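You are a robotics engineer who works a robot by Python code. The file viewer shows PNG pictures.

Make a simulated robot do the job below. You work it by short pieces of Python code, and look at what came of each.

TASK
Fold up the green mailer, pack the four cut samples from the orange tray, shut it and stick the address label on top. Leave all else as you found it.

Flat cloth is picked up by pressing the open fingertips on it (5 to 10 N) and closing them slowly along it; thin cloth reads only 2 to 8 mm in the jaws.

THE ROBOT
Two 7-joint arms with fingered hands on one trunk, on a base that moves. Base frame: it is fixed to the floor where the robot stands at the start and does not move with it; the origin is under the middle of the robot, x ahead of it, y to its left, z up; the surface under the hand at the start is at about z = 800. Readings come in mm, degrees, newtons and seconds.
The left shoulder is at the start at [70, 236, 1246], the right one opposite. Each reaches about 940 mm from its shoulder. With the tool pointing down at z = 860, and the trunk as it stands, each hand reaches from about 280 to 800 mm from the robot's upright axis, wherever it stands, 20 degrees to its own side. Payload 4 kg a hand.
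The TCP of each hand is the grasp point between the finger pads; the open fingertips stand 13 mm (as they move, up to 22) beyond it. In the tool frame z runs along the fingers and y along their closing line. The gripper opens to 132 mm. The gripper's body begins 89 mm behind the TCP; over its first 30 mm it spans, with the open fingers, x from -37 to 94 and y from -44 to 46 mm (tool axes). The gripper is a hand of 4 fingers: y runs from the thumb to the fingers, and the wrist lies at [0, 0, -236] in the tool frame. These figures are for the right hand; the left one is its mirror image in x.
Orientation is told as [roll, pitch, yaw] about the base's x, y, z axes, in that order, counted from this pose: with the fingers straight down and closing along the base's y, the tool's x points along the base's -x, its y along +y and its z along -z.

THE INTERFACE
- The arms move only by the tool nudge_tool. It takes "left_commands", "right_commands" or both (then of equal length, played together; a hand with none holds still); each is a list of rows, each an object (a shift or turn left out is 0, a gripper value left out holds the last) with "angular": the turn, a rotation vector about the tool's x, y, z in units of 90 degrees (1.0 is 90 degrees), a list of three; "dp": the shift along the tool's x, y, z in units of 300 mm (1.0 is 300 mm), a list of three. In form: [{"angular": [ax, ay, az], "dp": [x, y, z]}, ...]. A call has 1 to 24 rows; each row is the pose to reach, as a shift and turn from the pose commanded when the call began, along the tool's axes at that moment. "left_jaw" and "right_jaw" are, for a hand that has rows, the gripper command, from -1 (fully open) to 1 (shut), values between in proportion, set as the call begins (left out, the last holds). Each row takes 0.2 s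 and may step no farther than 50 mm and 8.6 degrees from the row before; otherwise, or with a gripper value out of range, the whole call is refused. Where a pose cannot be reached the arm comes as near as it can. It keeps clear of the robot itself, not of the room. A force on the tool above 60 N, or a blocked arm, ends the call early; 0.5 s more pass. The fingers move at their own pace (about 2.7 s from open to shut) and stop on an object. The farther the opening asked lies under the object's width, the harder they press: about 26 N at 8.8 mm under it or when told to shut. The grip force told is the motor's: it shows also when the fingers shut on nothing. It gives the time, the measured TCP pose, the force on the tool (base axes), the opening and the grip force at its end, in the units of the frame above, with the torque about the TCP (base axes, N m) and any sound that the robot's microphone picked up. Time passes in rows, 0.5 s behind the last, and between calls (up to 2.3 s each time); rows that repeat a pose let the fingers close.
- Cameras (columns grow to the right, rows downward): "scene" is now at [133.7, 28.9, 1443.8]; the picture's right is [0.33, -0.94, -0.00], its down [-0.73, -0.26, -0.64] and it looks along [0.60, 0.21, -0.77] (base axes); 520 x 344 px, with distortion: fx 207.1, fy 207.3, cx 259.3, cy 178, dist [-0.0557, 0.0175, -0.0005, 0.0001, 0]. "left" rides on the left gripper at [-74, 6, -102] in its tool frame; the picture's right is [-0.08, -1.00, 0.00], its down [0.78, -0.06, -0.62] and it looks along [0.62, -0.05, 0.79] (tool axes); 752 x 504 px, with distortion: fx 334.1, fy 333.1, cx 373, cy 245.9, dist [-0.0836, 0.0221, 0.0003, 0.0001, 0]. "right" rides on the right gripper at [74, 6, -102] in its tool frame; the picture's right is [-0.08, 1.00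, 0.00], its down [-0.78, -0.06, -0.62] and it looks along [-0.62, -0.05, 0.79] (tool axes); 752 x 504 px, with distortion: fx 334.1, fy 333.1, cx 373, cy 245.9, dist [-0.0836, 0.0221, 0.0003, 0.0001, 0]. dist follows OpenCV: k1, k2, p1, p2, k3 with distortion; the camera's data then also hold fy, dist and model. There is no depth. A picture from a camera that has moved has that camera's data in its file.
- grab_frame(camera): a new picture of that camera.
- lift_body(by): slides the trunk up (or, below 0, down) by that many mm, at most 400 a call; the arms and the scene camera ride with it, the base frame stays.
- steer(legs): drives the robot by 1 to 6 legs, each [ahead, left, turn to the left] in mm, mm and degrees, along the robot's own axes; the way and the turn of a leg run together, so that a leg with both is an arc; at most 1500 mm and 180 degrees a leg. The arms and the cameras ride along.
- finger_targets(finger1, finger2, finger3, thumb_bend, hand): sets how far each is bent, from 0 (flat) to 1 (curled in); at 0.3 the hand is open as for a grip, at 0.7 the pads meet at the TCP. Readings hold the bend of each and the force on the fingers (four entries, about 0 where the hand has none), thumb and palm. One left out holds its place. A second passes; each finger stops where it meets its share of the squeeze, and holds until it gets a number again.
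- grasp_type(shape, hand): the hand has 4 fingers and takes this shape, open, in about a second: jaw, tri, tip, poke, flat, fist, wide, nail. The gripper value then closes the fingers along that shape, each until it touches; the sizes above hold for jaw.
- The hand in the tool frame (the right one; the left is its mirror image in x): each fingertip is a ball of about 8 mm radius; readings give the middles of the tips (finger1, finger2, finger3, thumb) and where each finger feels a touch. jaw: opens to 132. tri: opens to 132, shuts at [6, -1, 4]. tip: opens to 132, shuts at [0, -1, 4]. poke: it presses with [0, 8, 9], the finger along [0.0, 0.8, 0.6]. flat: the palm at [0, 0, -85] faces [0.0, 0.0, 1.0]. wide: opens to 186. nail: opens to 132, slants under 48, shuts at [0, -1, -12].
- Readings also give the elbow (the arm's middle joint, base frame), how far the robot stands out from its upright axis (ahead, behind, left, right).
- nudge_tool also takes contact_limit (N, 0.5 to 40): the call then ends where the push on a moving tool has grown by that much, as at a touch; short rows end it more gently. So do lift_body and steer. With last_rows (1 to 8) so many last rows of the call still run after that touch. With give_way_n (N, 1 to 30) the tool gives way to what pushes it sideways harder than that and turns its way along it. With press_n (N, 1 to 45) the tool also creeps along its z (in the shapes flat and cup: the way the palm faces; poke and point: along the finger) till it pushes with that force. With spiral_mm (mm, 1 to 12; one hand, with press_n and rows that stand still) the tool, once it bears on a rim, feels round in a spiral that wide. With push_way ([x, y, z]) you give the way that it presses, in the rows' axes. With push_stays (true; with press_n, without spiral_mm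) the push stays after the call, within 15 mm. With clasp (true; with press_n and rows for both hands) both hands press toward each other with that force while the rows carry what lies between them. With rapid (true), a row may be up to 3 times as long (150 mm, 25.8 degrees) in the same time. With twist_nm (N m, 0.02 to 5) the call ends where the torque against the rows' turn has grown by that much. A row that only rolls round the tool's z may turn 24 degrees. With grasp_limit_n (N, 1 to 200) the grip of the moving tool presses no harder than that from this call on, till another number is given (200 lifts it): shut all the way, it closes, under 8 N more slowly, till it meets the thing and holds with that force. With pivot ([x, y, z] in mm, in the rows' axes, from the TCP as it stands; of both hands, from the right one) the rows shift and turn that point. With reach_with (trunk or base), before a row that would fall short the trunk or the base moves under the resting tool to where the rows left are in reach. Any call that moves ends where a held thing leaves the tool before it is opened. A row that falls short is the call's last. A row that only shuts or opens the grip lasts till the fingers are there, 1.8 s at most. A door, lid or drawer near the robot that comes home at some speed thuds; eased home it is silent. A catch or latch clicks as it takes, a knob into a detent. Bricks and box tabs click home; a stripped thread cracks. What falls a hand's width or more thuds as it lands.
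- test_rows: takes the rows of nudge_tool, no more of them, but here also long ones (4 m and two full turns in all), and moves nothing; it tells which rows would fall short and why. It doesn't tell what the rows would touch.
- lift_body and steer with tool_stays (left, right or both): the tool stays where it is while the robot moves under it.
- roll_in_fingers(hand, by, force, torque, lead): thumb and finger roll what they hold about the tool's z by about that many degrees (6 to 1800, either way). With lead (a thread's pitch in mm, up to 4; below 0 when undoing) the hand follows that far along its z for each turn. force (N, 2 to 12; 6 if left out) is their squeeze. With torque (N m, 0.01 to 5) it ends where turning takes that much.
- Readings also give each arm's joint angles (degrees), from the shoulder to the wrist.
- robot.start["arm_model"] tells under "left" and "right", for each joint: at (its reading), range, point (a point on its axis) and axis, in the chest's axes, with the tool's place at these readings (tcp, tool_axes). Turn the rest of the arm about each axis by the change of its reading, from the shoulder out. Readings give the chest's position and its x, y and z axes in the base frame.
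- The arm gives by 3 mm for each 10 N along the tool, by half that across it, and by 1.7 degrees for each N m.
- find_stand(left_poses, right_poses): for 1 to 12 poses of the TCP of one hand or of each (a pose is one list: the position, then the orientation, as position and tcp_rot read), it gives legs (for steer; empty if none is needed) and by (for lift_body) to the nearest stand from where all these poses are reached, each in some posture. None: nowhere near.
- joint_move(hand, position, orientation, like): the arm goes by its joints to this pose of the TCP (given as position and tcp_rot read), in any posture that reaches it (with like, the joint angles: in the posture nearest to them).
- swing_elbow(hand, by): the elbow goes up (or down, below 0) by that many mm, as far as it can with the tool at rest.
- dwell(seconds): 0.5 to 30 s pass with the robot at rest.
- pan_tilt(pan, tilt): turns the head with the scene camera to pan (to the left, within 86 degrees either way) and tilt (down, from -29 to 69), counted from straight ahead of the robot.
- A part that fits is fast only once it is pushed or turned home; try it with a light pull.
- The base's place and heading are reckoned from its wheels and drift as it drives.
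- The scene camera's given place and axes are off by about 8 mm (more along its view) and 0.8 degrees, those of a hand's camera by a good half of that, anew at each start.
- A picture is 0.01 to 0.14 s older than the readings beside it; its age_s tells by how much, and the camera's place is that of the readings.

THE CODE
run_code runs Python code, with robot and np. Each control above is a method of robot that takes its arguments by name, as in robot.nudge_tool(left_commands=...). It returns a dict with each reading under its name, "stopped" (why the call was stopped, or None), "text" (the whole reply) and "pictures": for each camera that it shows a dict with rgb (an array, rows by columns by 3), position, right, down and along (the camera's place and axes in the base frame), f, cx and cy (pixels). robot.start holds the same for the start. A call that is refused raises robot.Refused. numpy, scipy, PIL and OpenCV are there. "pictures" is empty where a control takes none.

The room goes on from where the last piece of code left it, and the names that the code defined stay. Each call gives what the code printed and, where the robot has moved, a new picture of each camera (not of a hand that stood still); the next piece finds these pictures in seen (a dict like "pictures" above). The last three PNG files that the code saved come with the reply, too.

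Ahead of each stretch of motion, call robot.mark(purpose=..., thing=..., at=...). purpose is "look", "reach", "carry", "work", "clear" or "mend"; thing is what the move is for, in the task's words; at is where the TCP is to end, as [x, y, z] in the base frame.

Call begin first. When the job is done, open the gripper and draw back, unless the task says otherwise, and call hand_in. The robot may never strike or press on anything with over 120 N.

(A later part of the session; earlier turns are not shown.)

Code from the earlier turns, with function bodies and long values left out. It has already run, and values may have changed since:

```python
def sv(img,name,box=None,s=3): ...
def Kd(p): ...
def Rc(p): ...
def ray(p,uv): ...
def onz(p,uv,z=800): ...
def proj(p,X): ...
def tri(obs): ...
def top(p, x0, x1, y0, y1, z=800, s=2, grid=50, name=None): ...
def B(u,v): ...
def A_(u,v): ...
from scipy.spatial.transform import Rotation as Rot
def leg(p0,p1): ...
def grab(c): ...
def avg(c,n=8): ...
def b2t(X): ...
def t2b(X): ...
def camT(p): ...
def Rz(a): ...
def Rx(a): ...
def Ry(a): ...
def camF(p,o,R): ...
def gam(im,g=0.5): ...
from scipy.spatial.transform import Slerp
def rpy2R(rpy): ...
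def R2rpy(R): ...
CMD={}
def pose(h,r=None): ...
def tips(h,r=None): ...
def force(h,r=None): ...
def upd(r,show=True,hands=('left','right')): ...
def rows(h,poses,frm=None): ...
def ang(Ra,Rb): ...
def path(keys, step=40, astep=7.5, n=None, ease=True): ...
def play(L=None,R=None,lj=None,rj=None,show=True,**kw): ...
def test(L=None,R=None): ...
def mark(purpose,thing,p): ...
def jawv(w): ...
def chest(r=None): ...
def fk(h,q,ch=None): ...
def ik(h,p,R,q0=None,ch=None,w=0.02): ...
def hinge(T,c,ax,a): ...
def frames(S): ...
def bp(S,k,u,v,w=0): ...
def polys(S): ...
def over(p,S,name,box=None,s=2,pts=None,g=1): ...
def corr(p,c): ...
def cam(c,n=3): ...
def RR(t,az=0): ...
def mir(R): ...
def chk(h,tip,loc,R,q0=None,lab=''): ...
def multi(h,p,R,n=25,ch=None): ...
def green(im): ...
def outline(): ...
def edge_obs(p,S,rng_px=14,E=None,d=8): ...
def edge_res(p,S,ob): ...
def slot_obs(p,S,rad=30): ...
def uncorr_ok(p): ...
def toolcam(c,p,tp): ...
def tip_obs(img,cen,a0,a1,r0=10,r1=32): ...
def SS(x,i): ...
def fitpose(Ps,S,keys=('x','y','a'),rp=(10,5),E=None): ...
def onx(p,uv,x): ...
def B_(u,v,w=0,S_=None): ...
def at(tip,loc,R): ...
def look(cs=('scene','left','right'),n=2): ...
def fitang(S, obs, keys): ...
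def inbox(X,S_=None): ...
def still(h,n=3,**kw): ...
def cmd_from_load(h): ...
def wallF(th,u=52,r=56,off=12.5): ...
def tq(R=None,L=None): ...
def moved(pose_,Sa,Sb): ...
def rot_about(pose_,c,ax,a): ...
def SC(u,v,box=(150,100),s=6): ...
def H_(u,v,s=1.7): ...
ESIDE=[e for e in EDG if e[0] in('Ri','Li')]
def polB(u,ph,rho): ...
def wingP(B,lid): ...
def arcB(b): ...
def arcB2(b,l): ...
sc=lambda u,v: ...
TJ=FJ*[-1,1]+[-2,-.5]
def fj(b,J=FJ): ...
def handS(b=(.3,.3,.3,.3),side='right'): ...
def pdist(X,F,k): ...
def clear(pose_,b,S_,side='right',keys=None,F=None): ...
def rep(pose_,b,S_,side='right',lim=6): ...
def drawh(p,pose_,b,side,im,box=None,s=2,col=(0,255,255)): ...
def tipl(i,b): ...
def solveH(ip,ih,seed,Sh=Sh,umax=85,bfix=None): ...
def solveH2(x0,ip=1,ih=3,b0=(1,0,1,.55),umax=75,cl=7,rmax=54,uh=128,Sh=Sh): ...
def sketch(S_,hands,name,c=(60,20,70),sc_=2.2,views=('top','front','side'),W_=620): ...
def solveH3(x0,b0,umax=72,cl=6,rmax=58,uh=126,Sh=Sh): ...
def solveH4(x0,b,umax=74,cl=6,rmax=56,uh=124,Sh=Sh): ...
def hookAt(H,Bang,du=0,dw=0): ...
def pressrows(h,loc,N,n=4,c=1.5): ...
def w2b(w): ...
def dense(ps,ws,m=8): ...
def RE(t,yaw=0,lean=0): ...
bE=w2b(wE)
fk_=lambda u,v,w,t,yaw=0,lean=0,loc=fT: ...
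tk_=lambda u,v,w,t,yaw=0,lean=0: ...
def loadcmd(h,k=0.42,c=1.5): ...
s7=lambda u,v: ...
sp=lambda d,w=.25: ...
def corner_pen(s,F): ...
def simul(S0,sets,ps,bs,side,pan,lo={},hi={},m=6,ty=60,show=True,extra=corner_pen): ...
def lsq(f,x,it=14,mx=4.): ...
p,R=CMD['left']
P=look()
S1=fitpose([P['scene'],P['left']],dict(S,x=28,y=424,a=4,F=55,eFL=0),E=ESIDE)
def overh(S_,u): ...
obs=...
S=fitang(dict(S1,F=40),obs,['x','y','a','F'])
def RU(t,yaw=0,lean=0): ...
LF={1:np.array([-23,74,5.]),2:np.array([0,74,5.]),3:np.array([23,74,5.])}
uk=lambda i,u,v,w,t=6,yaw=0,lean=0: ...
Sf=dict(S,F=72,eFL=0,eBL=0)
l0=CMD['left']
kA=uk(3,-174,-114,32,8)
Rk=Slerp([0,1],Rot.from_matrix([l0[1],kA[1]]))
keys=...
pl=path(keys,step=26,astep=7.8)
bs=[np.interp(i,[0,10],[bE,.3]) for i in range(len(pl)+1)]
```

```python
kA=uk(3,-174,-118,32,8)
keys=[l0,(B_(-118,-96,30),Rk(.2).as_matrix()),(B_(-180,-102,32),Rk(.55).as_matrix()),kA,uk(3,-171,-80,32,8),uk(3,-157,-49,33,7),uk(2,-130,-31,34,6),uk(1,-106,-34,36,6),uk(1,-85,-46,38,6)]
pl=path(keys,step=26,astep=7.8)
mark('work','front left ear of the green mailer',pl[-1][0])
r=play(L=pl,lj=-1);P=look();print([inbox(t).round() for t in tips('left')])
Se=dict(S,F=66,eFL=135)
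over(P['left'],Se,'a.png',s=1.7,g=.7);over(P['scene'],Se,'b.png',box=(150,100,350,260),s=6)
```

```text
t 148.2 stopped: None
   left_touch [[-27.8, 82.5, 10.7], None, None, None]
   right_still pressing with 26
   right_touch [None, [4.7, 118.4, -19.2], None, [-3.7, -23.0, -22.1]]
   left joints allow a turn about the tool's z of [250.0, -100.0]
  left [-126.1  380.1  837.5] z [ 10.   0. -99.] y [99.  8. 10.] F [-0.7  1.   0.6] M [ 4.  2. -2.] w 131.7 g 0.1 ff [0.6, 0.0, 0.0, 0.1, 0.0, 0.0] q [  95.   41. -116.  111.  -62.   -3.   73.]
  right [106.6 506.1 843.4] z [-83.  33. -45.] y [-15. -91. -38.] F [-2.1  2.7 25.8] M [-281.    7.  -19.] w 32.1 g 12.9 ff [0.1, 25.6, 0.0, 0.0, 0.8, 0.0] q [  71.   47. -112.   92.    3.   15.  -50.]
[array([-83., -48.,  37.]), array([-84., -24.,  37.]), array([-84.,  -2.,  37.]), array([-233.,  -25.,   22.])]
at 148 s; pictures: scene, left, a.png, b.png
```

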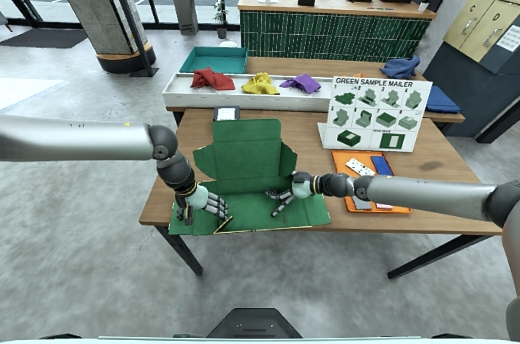

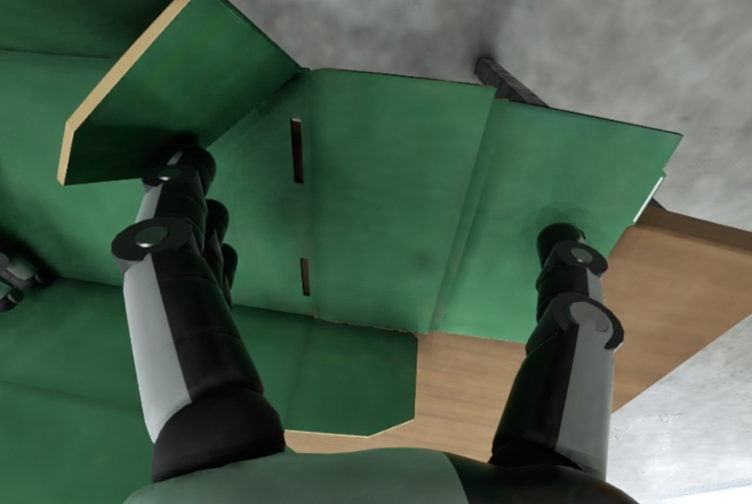

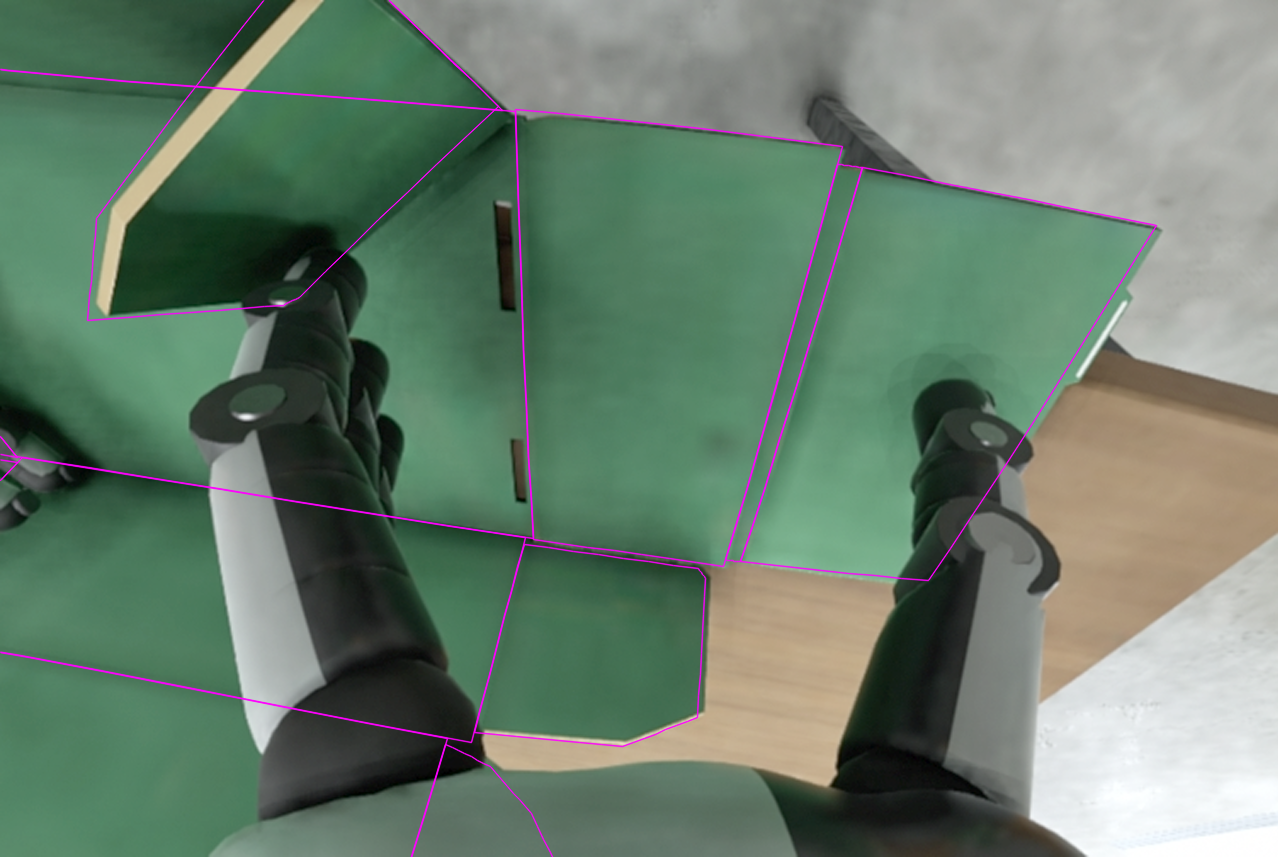

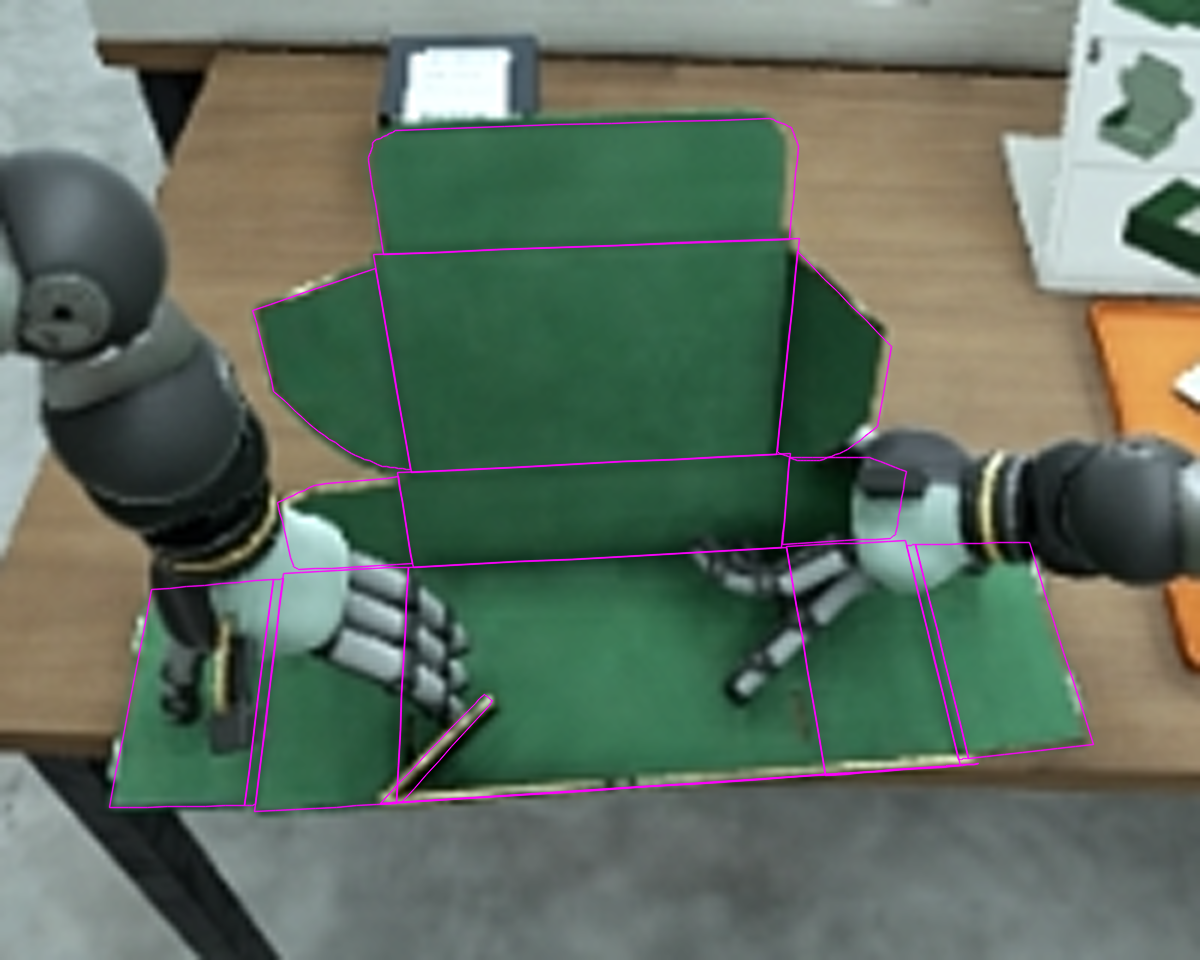

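```python
S=dict(S,F=72,eFL=74)
keys=[CMD['left'],uk(1,-112,-29,36,6),uk(2,-160,12,34,7),uk(2,-203,66,33,8),uk(1,-203,106,32,8),uk(1,-176,108,32,8),uk(1,-170,75,32,8),uk(1,-156,44,33,7),uk(2,-130,26,34,6),uk(3,-106,29,36,6),uk(3,-85,40,38,6)]
pl=path(keys,step=26,astep=7.8);print(len(pl))
o=simul(dict(S,F=66,eFL=134),{'F':72,'eFL':74,'B':72,'eBL':0},[CMD['left']]+pl,[.3]*(len(pl)+1),'left',['F','eFL','B','eBL'],m=6,lo={'B':77})
print(tq(L=pl))
```

```text
16
0 [-175.  -12.   34.] {'F': 70, 'eFL': 117, 'B': 77, 'eBL': 0} | eFL/f1T -0
1 [-195.   -2.   33.] {'F': 72, 'eFL': 95, 'B': 77, 'eBL': 0} | eFL/f1T 0
2 [-219.    5.   31.] {'F': 72, 'eFL': 76, 'B': 77, 'eBL': 0} | eFL/f1T 0
3 [-241.   16.   30.] {'F': 72, 'eFL': 74, 'B': 77, 'eBL': 0} | 
4 [-263.   37.   29.] {'F': 72, 'eFL': 74, 'B': 77, 'eBL': 0} | 
5 [-276.   62.   28.] {'F': 72, 'eFL': 74, 'B': 77, 'eBL': 0} | 
6 [-278.   94.   27.] {'F': 72, 'eFL': 74, 'B': 77, 'eBL': 0} | 
7 [-277.  125.   27.] {'F': 72, 'eFL': 74, 'B': 77, 'eBL': 0} | 
8 [-255.  131.   27.] {'F': 72, 'eFL': 74, 'B': 77, 'eBL': 0} | 
9 [-246.  110.   27.] {'F': 72, 'eFL': 74, 'B': 77, 'eBL': 14} | eBL/f1d 1, eBL/f1m 0
10 [-237.   81.   28.] {'F': 72, 'eFL': 74, 'B': 78, 'eBL': 40} | eBL/f1T 0, eBL/f1d -0
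11 [-224.   56.   30.] {'F': 72, 'eFL': 74, 'B': 77, 'eBL': 65} | eBL/f1T -0, eBL/f1d 1
12 [-211.   34.   31.] {'F': 72, 'eFL': 74, 'B': 77, 'eBL': 82} | eBL/f1T -0
13 [-194.   15.   32.] {'F': 72, 'eFL': 74, 'B': 77, 'eBL': 97} | eBL/f3T -0
14 [-177.    6.   34.] {'F': 72, 'eFL': 74, 'B': 77, 'eBL': 114} | eBL/f3T -0
15 [-159.   17.   35.] {'F': 72, 'eFL': 74, 'B': 77, 'eBL': 135} | eBL/f3T -0
set {'F': 72, 'eFL': 74, 'B': 72, 'eBL': 75}
every row is in reach
at 148 s; pictures: scene
```

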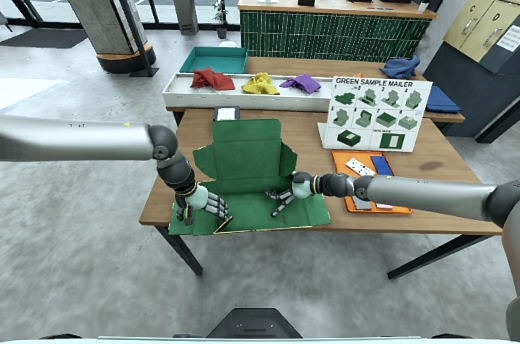

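```python
keys=[CMD['left'],uk(1,-112,-29,36,6),uk(2,-162,12,35,6),uk(2,-206,66,34,6),uk(1,-206,108,34,6),uk(1,-176,110,34,6),uk(1,-170,75,34,6),uk(1,-156,44,34,6),uk(2,-130,26,35,6),uk(3,-106,29,36,6),uk(3,-85,41,38,6)]
pl=path(keys,step=26,astep=7.8)
mark('work','back left ear of the green mailer',pl[-1][0])
r=play(L=pl);P=look();print([inbox(t).round() for t in tips('left')])
Se=dict(S,eBL=135)
over(P['left'],Se,'a.png',s=1.7,g=.7);over(P['scene'],Se,'b.png',box=(150,100,350,260),s=6)
```

```text
t 151.4 stopped: stopped in row 14 (right hand): the held thing left the tool; the commanded pose is now the measured one
   left_touch [[-30.5, 74.4, -17.0], None, None, None]
   right_still pressing with 26
   right_touch [None, [4.1, 116.5, -17.0], None, [-3.3, -21.8, -21.1]]
   left joints allow a turn about the tool's z of [230.0, -130.0]
   stopped in row 14 (right hand) the held thing left the tool; the commanded pose is now the measured one
  left [-214.9  485.2  836.6] z [ 10.   0. -99.] y [99.  9. 10.] F [-0.5  0.1 -0.4] M [-2.  1.  1.] w 131.7 g 0.0 ff [0.4, 0.1, 0.0, 0.0, 0.0, 0.0] q [  95.   41. -117.   87.  -62.    9.   51.]
  right [108.7 503.7 844.2] z [-83.  32. -45.] y [-15. -91. -38.] F [ 0.2 -2.  26.6] M [-312.   -0.   12.] w 31.9 g 13.9 ff [0.1, 27.4, 0.0, 0.0, 0.7, 0.1] q [  71.   47. -112.   92.    2.   16.  -50.]
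[array([-164.,   66.,   36.]), array([-164.,   88.,   36.]), array([-164.,  111.,   36.]), array([-313.,   87.,   21.])]
at 151 s; pictures: scene, left, a.png, b.png
```

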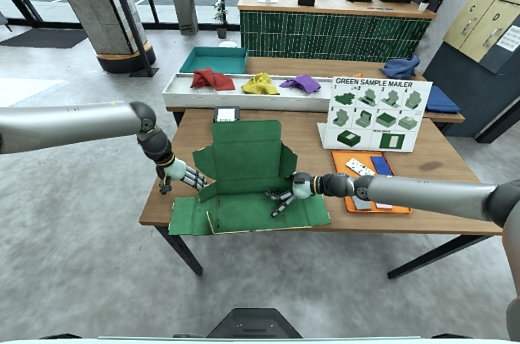

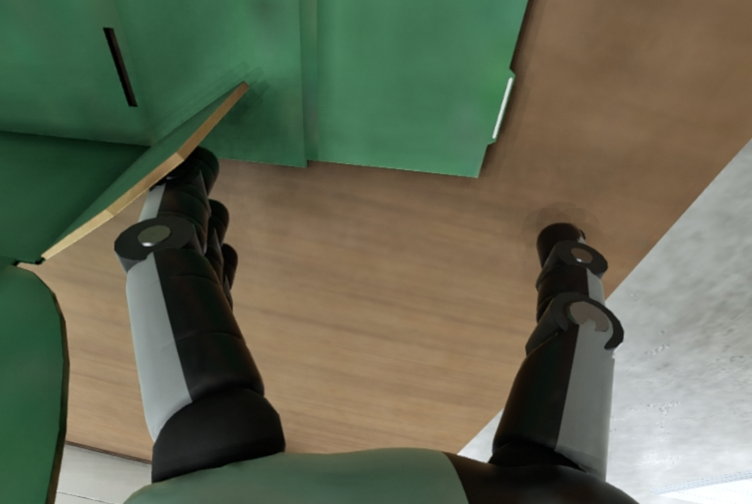

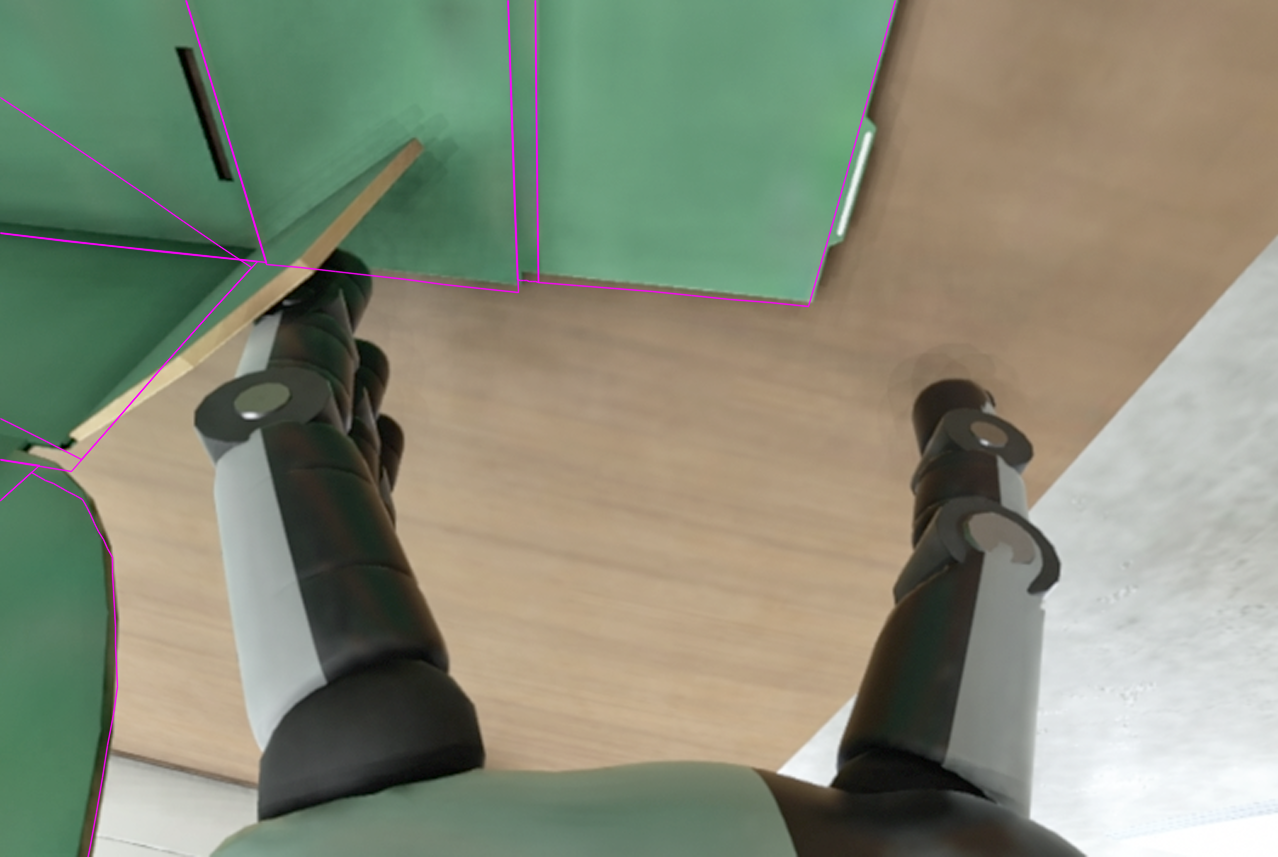

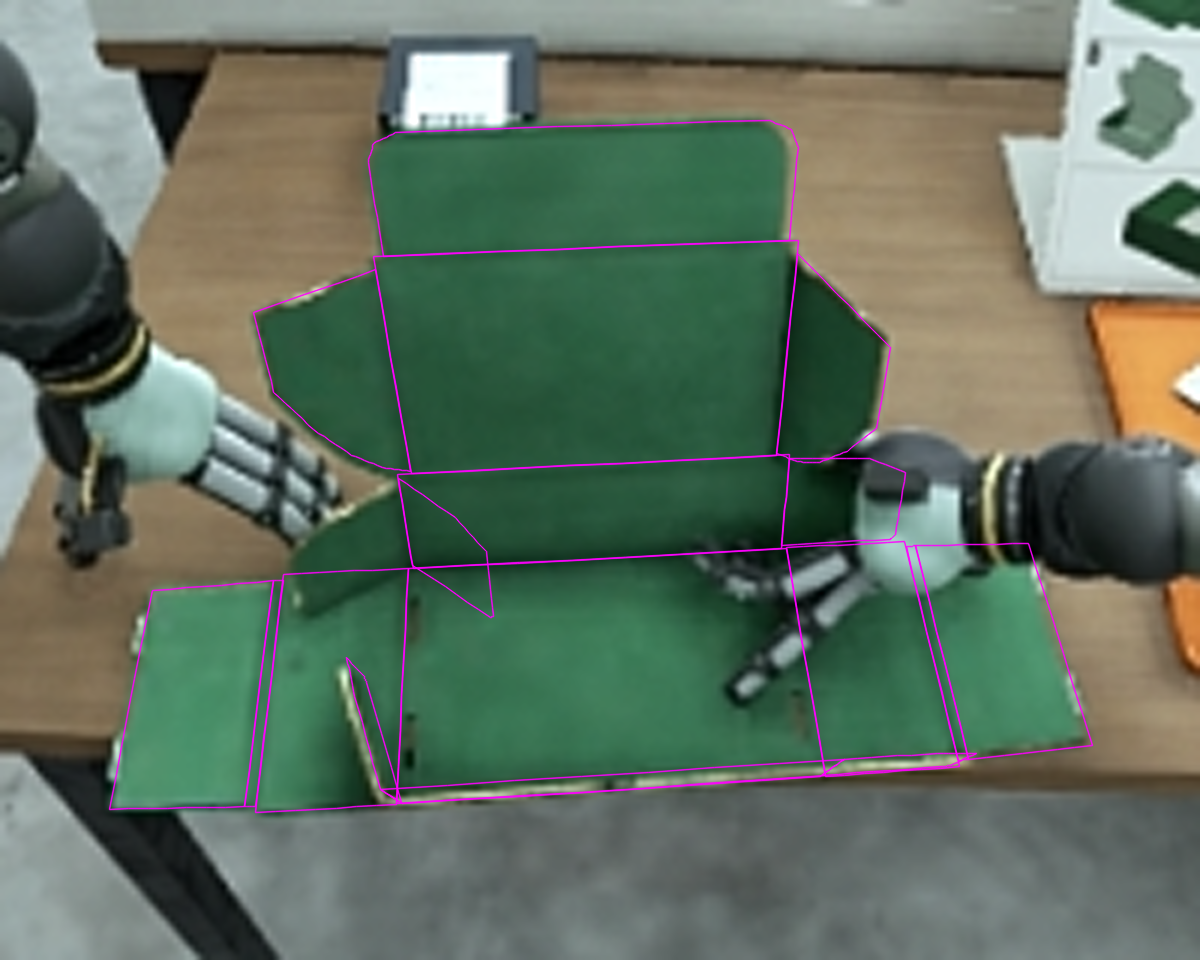

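```python
keys=[CMD['left'],uk(1,-156,44,34,6),uk(2,-130,26,35,6),uk(3,-106,29,36,6),uk(3,-85,41,38,6)]
pl=path(keys,step=24,astep=7.8)
r=play(L=pl);P=look();print([inbox(t).round() for t in tips('left')])
Se=dict(S,eBL=135)
over(P['left'],Se,'a.png',s=1.7,g=.7);over(P['scene'],Se,'b.png',box=(150,100,350,260),s=6)
```

```text
t 152.6 stopped: stopped in row 4 (right hand): the held thing left the tool; the commanded pose is now the measured one
   left_touch [[-28.3, 81.3, 3.0], None, None, None]
   right_still pressing with 26
   right_touch [None, [4.2, 118.1, -18.2], None, [-4.0, -23.2, -21.9]]
   left joints allow a turn about the tool's z of [240.0, -120.0]
   stopped in row 4 (right hand) the held thing left the tool; the commanded pose is now the measured one
  left [-198.3  455.2  836.3] z [ 10.   1. -99.] y [99.  8. 10.] F [-0.9  1.2 -0.6] M [ 2. -0.  2.] w 131.8 g 0.0 ff [0.6, 0.0, 0.0, 0.1, 0.0, 0.0] q [  94.   44. -116.   95.  -62.    4.   55.]
  right [108.7 505.3 844.1] z [-83.  32. -45.] y [-15. -91. -38.] F [-1.2  1.8 25.3] M [-287.    1.   -3.] w 31.9 g 13.7 ff [0.0, 25.7, 0.0, 0.1, 0.8, 0.0] q [  71.   47. -112.   92.    2.   15.  -50.]
[array([-150.,   34.,   36.]), array([-149.,   56.,   36.]), array([-150.,   79.,   36.]), array([-299.,   56.,   22.])]
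at 153 s; pictures: scene, left, a.png, b.png
```

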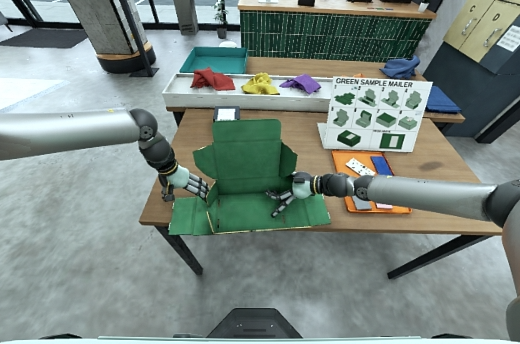

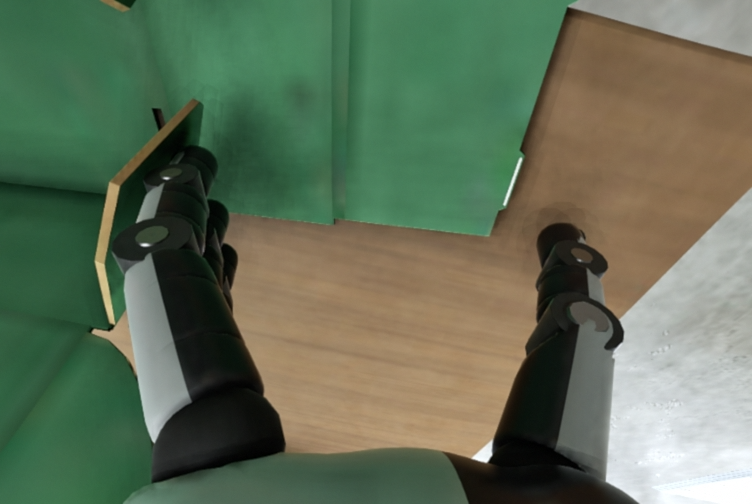

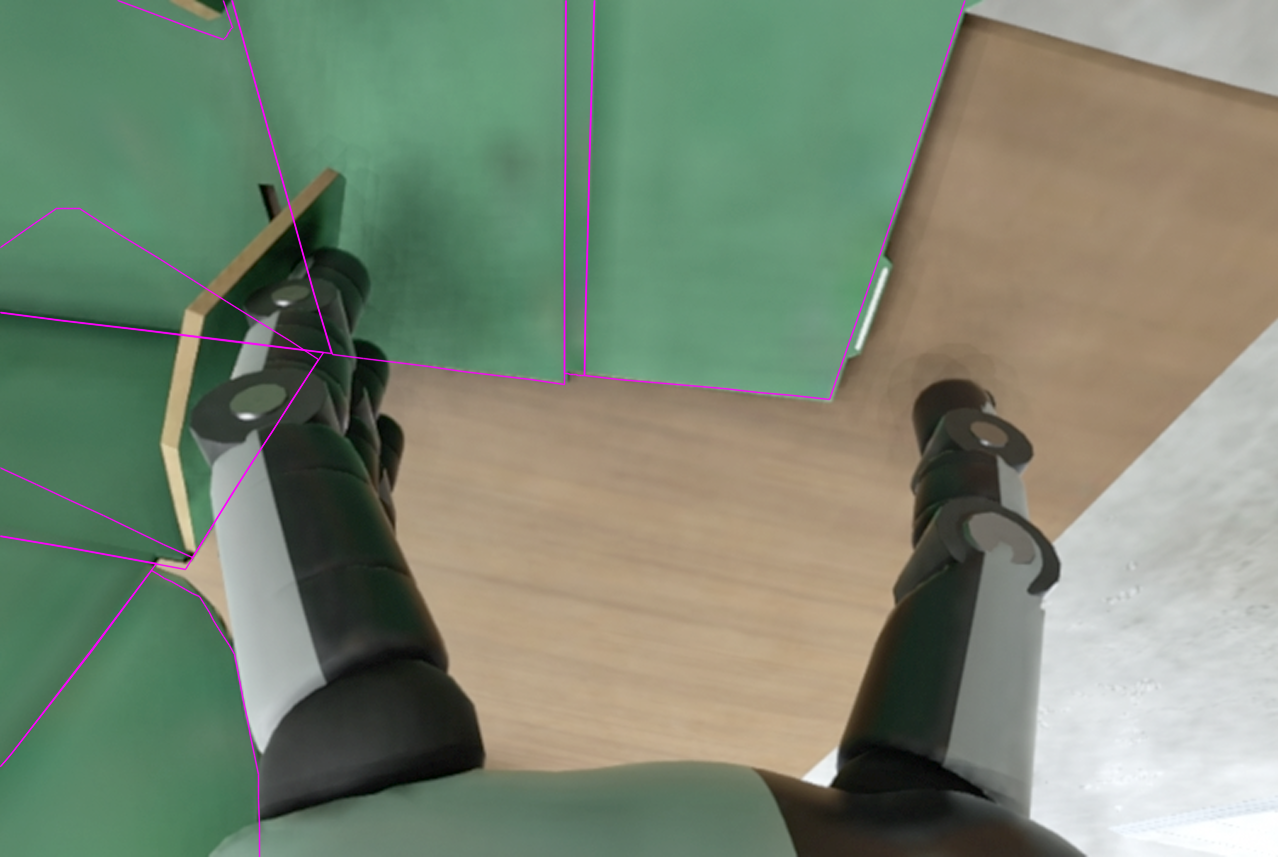

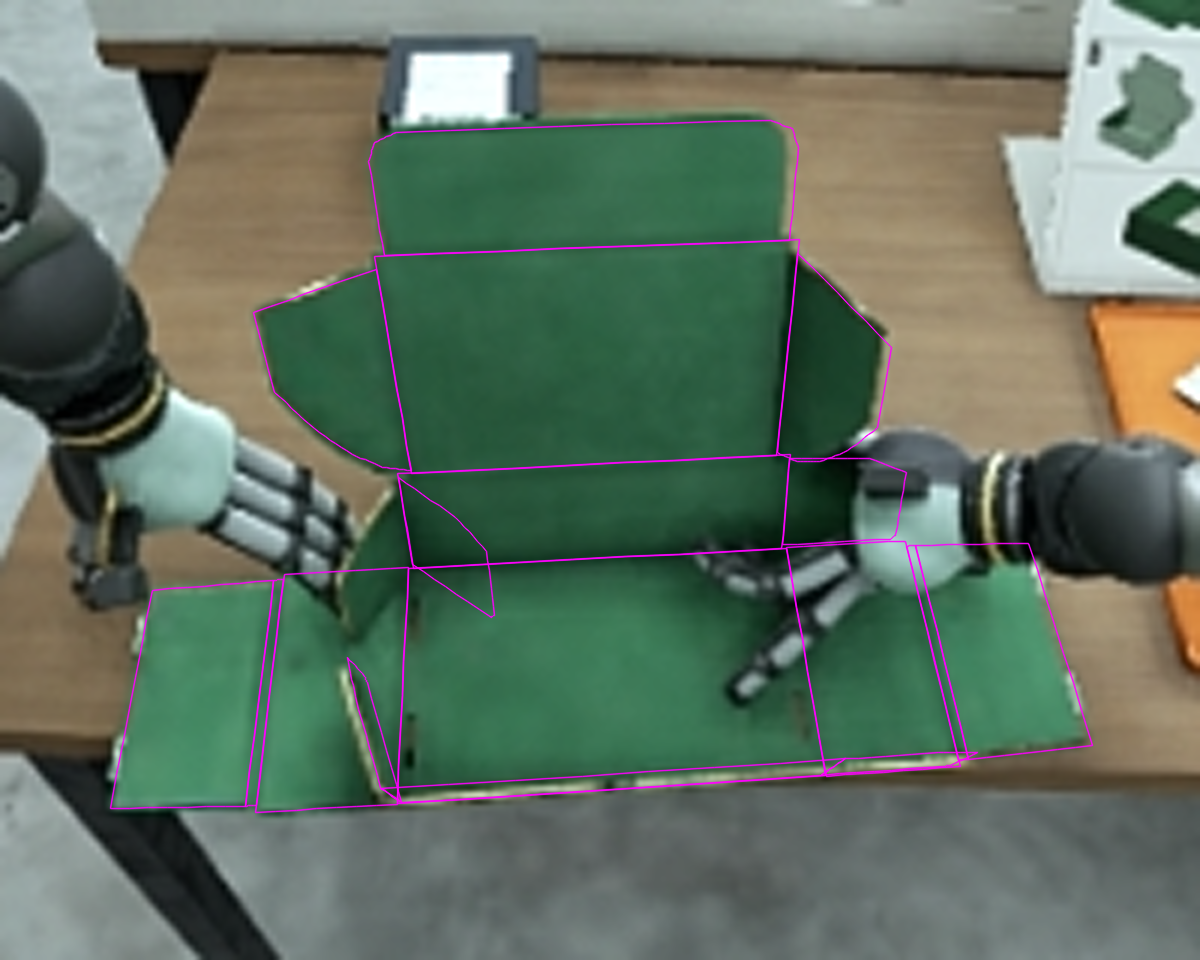

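```python
def playr(h,pl,tries=4,**kw):
    K={'left':'L','right':'R'}[h]
    for n in range(tries):
        r=play(**{K:pl},show=False,**kw)
        if not(r['stopped'] and 'held thing' in r['stopped']): break
        print('resume:',r['stopped'][:60]);p,R=CMD[h]
        d=[np.linalg.norm(q[0]-p)+3*ang(q[1],R) for q in pl];i=int(np.argmin(d))
        if i==len(pl)-1 and d[i]<3: break
        rest=pl[min(i+1,len(pl)-1):];pl=path([CMD[h],rest[0]],ease=False)+rest[1:];kw.pop('lj',None);kw.pop('rj',None)
    upd(r);return r
keys=[CMD['left'],uk(2,-130,26,35,6),uk(3,-106,29,36,6),uk(3,-85,41,38,6)]
pl=path(keys,step=24,astep=7.8)
r=playr('left',pl);P=look();print([inbox(t).round() for t in tips('left')])
over(P['left'],Se,'a.png',s=1.7,g=.7);over(P['scene'],Se,'b.png',box=(150,100,350,260),s=6)
```

```text
t 154.8 stopped: None
   left_touch [None, None, [27.5, 81.7, 10.9], None]
   right_still pressing with 26
   right_touch [None, [3.9, 113.2, -14.9], None, [-2.8, -21.5, -20.5]]
   left joints allow a turn about the tool's z of [250.0, -110.0]
  left [-131.   423.3  836.6] z [ 10.   1. -99.] y [99.  9. 10.] F [-0.9 -0.5  0.5] M [-3.  3. -5.] w 131.4 g 0.1 ff [0.0, 0.1, 0.8, 0.0, 0.1, 0.0] q [  93.   39. -114.  102.  -63.   -0.   67.]
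  right [108.8 500.9 843. ] z [-83.  31. -45.] y [-14. -92. -37.] F [ 0.4 -5.4 26.3] M [-308.    1.   10.] w 32.2 g 13.4 ff [0.0, 26.0, 0.0, 0.1, 1.3, 0.0] q [  71.   47. -112.   92.    2.   16.  -50.]
[array([-86.,  -3.,  35.]), array([-85.,  19.,  36.]), array([-85.,  42.,  36.]), array([-234.,   19.,   21.])]
at 155 s; pictures: scene, right, left, a.png, b.png
```

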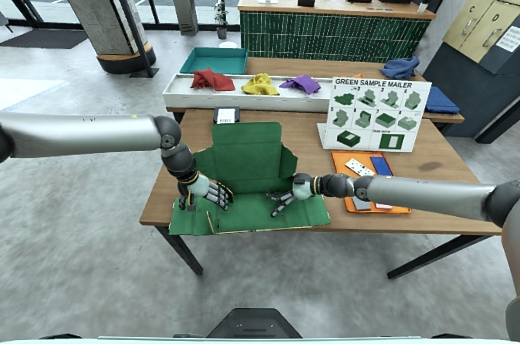

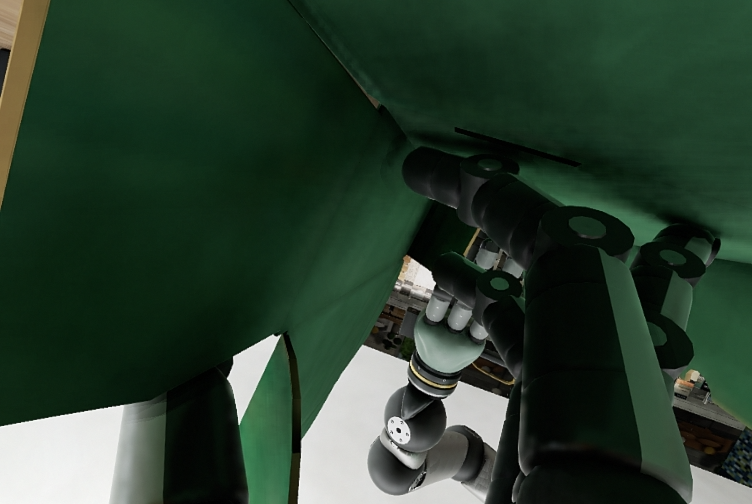

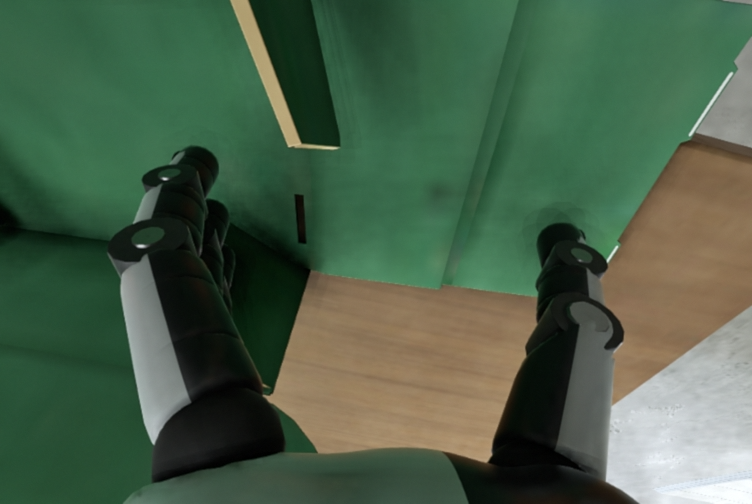

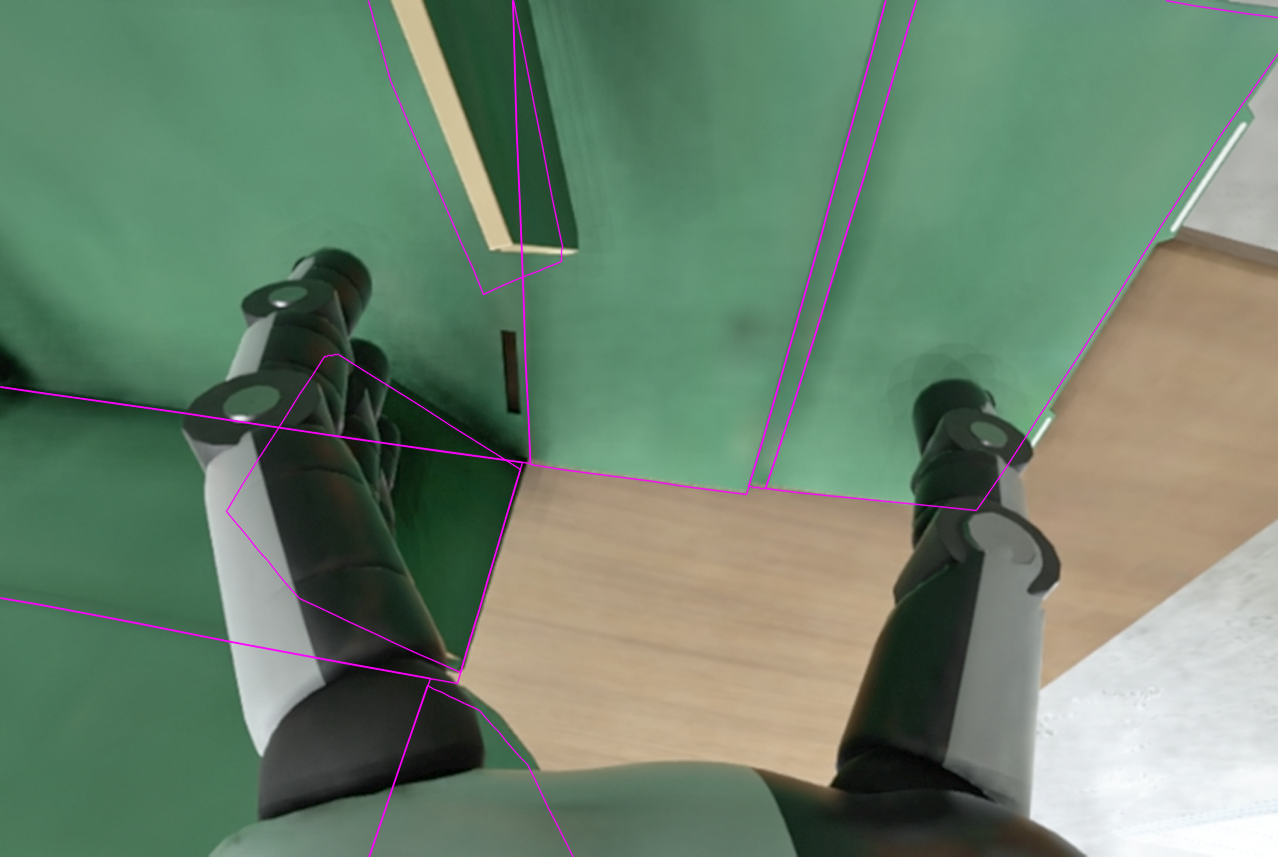

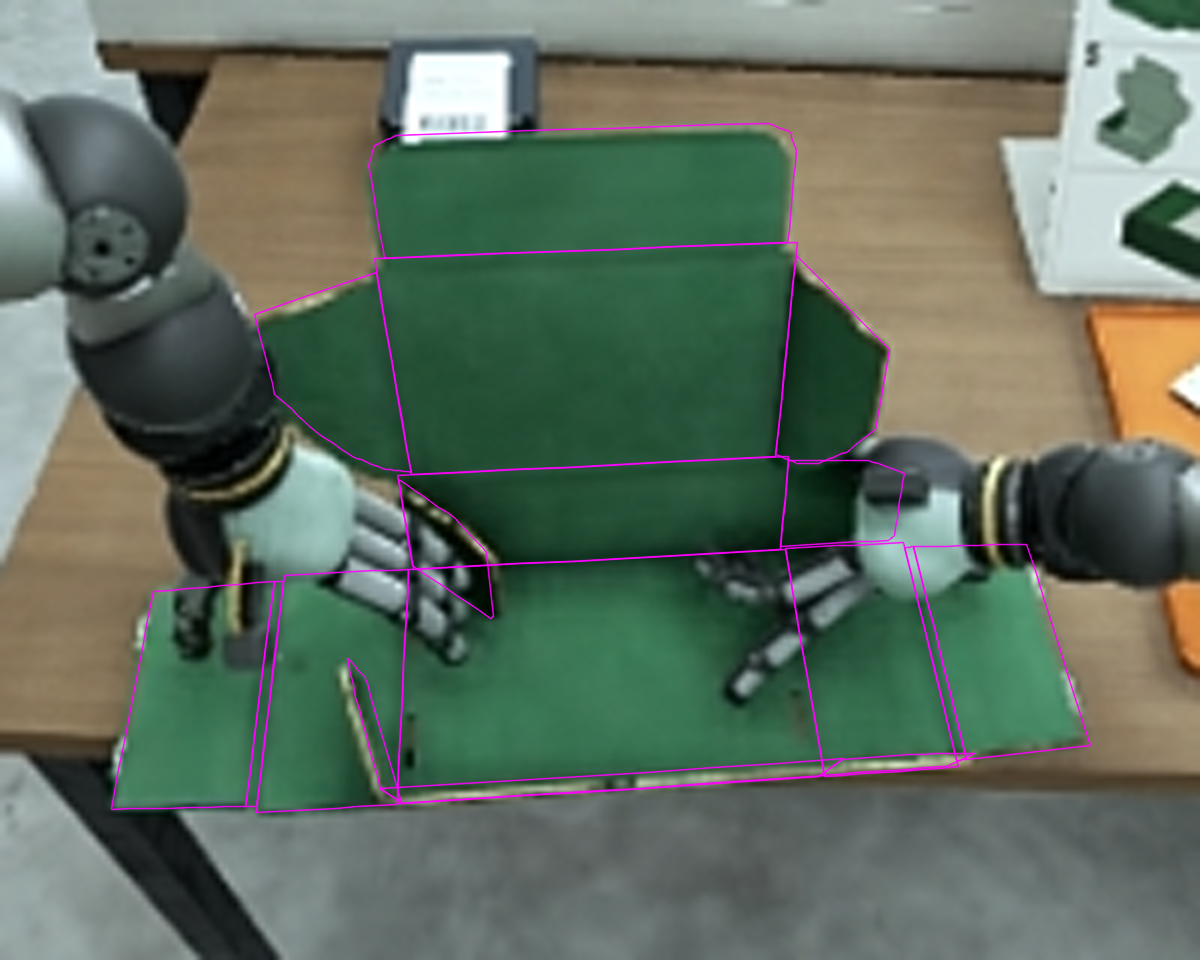

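```python
obs=[(P['left'],'eFL',(-189,-135),H_(503,248)),(P['left'],'eFL',(-189,-84),H_(570,250))]
S=fitang(S,obs,['F','eFL']);S['eBL']=74
def sideP(th,ph,d,off=10.,S_=None):
    s=dict(S_ or S,L=th,Ls=ph/2,Li=ph/2);return inbox(bp(s,'Li',-202-d,0,-off),S_)
for th,ph,d in((0,0,33),(15,8,32),(30,17,31),(45,27,30),(60,36,30),(75,39,30),(90,42,30)): print(th,sideP(th,ph,d).round())
wS=50;bS=w2b(wS);fS=np.r_[0,fj(bS)[3]];tS=np.r_[0,fj(bS,TJ)[3]]
def fkey(th,ph,d,v,t,yaw,w):
    p=sideP(th,ph,d);return at(B_(p[0],v,p[2]),np.r_[0,fj(w2b(w))[3]],RU(t,yaw))
tkey=lambda t,u=-129.5,w=50,loc=tS,v=0: at(B_(u,v,w),loc,RU(t))
kU=uk(2,-232,-76,-17,70,18)
lift=[kU,fkey(15,8,32,-76,70,18,112),fkey(30,17,31,-74,70,17,92),fkey(45,27,30,-66,70,14,72),fkey(60,36,30,-42,70,9,54),fkey(75,39,30,-14,70,3,50),tkey(69)]
roll=[tkey(t) for t in(69,55,40,25,12,0)]
pl=path(lift,step=18,ease=False);pr_=path(roll,astep=7,ease=False);print(len(pl),len(pr_))
ws=[max(50,132-49*.2*i) for i in range(len(pl)+len(pr_)+1)]
o=simul(S,{'L':0,'Ls':0,'Li':0},[kU]+pl+pr_,[w2b(w) for w in ws],'left',['L','Ls','Li'],m=6,extra=None,lo={'L':0})
for k in (kU,lift[3],lift[-1],roll[-1]):
    q,e=ik('left',*k);print(q.round(),round(e,1))
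```

```text
{'F': 66.8, 'eFL': 70.7} [-1.3 -0.2  2.8  2.9]
0 [-235.   -0.  -10.]
15 [-232.    0.   25.]
30 [-219.   -0.   58.]
45 [-195.   -0.   85.]
60 [-166.    0.  103.]
75 [-135.   -0.  112.]
90 [-104.    0.  112.]
16 10
0 [-260.  -85.  -68.] {'L': 3, 'Ls': 2, 'Li': 2} | Li/f3m 0
1 [-259.  -85.  -51.] {'L': 7, 'Ls': 4, 'Li': 3} | Li/f3d 0, Li/f3m 0
2 [-258.  -84.  -34.] {'L': 12, 'Ls': 5, 'Li': 4} | Li/f2T 0, Li/f2d 0, Li/f3d 0, Li/f3m 1
3 [-254.  -83.  -18.] {'L': 17, 'Ls': 6, 'Li': 5} | Li/f2T 0, Li/f2d 0
4 [-247.  -82.   -2.] {'L': 22, 'Ls': 8, 'Li': 7} | Li/f2T 0, Li/f2d 0
5 [-239.  -80.   13.] {'L': 28, 'Ls': 9, 'Li': 8} | Li/f2T 0, Li/f2d 0
6 [-230.  -77.   27.] {'L': 34, 'Ls': 11, 'Li': 10} | Li/f2T -0, Li/f2d 0
7 [-219.  -73.   40.] {'L': 40, 'Ls': 12, 'Li': 10} | Li/f2T -0, Li/f2d 0
8 [-209.  -67.   51.] {'L': 46, 'Ls': 14, 'Li': 12} | Li/f2T -0
9 [-198.  -59.   61.] {'L': 54, 'Ls': 17, 'Li': 14} | Li/f1T -0
10 [-187.  -48.   69.] {'L': 59, 'Ls': 21, 'Li': 18} | Li/f1T -0
11 [-175.  -38.   75.] {'L': 63, 'Ls': 23, 'Li': 20} | Li/f1T -0
12 [-164.  -25.   79.] {'L': 68, 'Ls': 24, 'Li': 22} | Li/f1T -0
13 [-151.  -15.   82.] {'L': 72, 'Ls': 26, 'Li': 24} | Li/f1T -0, Li/f2T 1
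14 [-137.   -6.   84.] {'L': 73, 'Ls': 32, 'Li': 29} | L/thT 1, Li/f1T -0, Li/f2T 0, Li/f3T 1
15 [-121.   -0.   85.] {'L': 90, 'Ls': 21, 'Li': 19} | L/thT -0, Li/f1T -0, Li/f2T -0, Li/f3T -0
16 [-117.   -0.   84.] {'L': 91, 'Ls': 26, 'Li': 24} | L/thT 0, Li/f1T -0, Li/f2T -0, Li/f3T -0
17 [-113.   -0.   82.] {'L': 98, 'Ls': 24, 'Li': 21} | Li/f1T 0, Li/f2T 0, Li/f3T 0
18 [-109.    0.   80.] {'L': 106, 'Ls': 20, 'Li': 17} | Li/f1T -0, Li/f2T -0, Li/f3T -0
19 [-105.   -0.   77.] {'L': 112, 'Ls': 17, 'Li': 14} | Li/f1T -0, Li/f2T -0, Li/f3T -0
20 [-102.    0.   74.] {'L': 119, 'Ls': 14, 'Li': 11} | Li/f1T -0, Li/f2T -0, Li/f3T -0
21 [-100.   -0.   71.] {'L': 125, 'Ls': 12, 'Li': 8} | Li/f1T -0, Li/f2T -0, Li/f3T -0
22 [-97.  -0.  67.] {'L': 131, 'Ls': 9, 'Li': 5} | Li/f1T -0, Li/f2T -0, Li/f3T -0
23 [-96.  -0.  63.] {'L': 137, 'Ls': 10, 'Li': 2} | Ls/f1T 0, Ls/f2T 0, Ls/f3T 0, Li/f1T -0, Li/f2T -0, Li/f3T -0
24 [-94.  -0.  59.] {'L': 142, 'Ls': 15, 'Li': 0} | L/f1T -0, L/f2T -0, L/f3T -0, Ls/f1T -1, Ls/f2T -1, Ls/f3T -1, Li/f1T -0, Li/f2T -0, Li/f3T -0
25 [-94.  -0.  54.] {'L': 147, 'Ls': 0, 'Li': 0} | L/f1T -1, L/f2T -1, L/f3T -1, Ls/f1T -1, Ls/f2T -1, Ls/f3T -1
set {'L': 87, 'Ls': 0, 'Li': 0}
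[ 27.  67. -91.  82.  15.  46.  44.] 0.0
[ 45.  80. -96. 106.   2.  36.  45.] 0.0
[ 59.  63. -91.  97. -20.  40.  45.] 0.0
[  98.   24. -118.  101.  -65.    3.   81.] 0.0
at 155 s; pictures: none, as the robot has not moved
```

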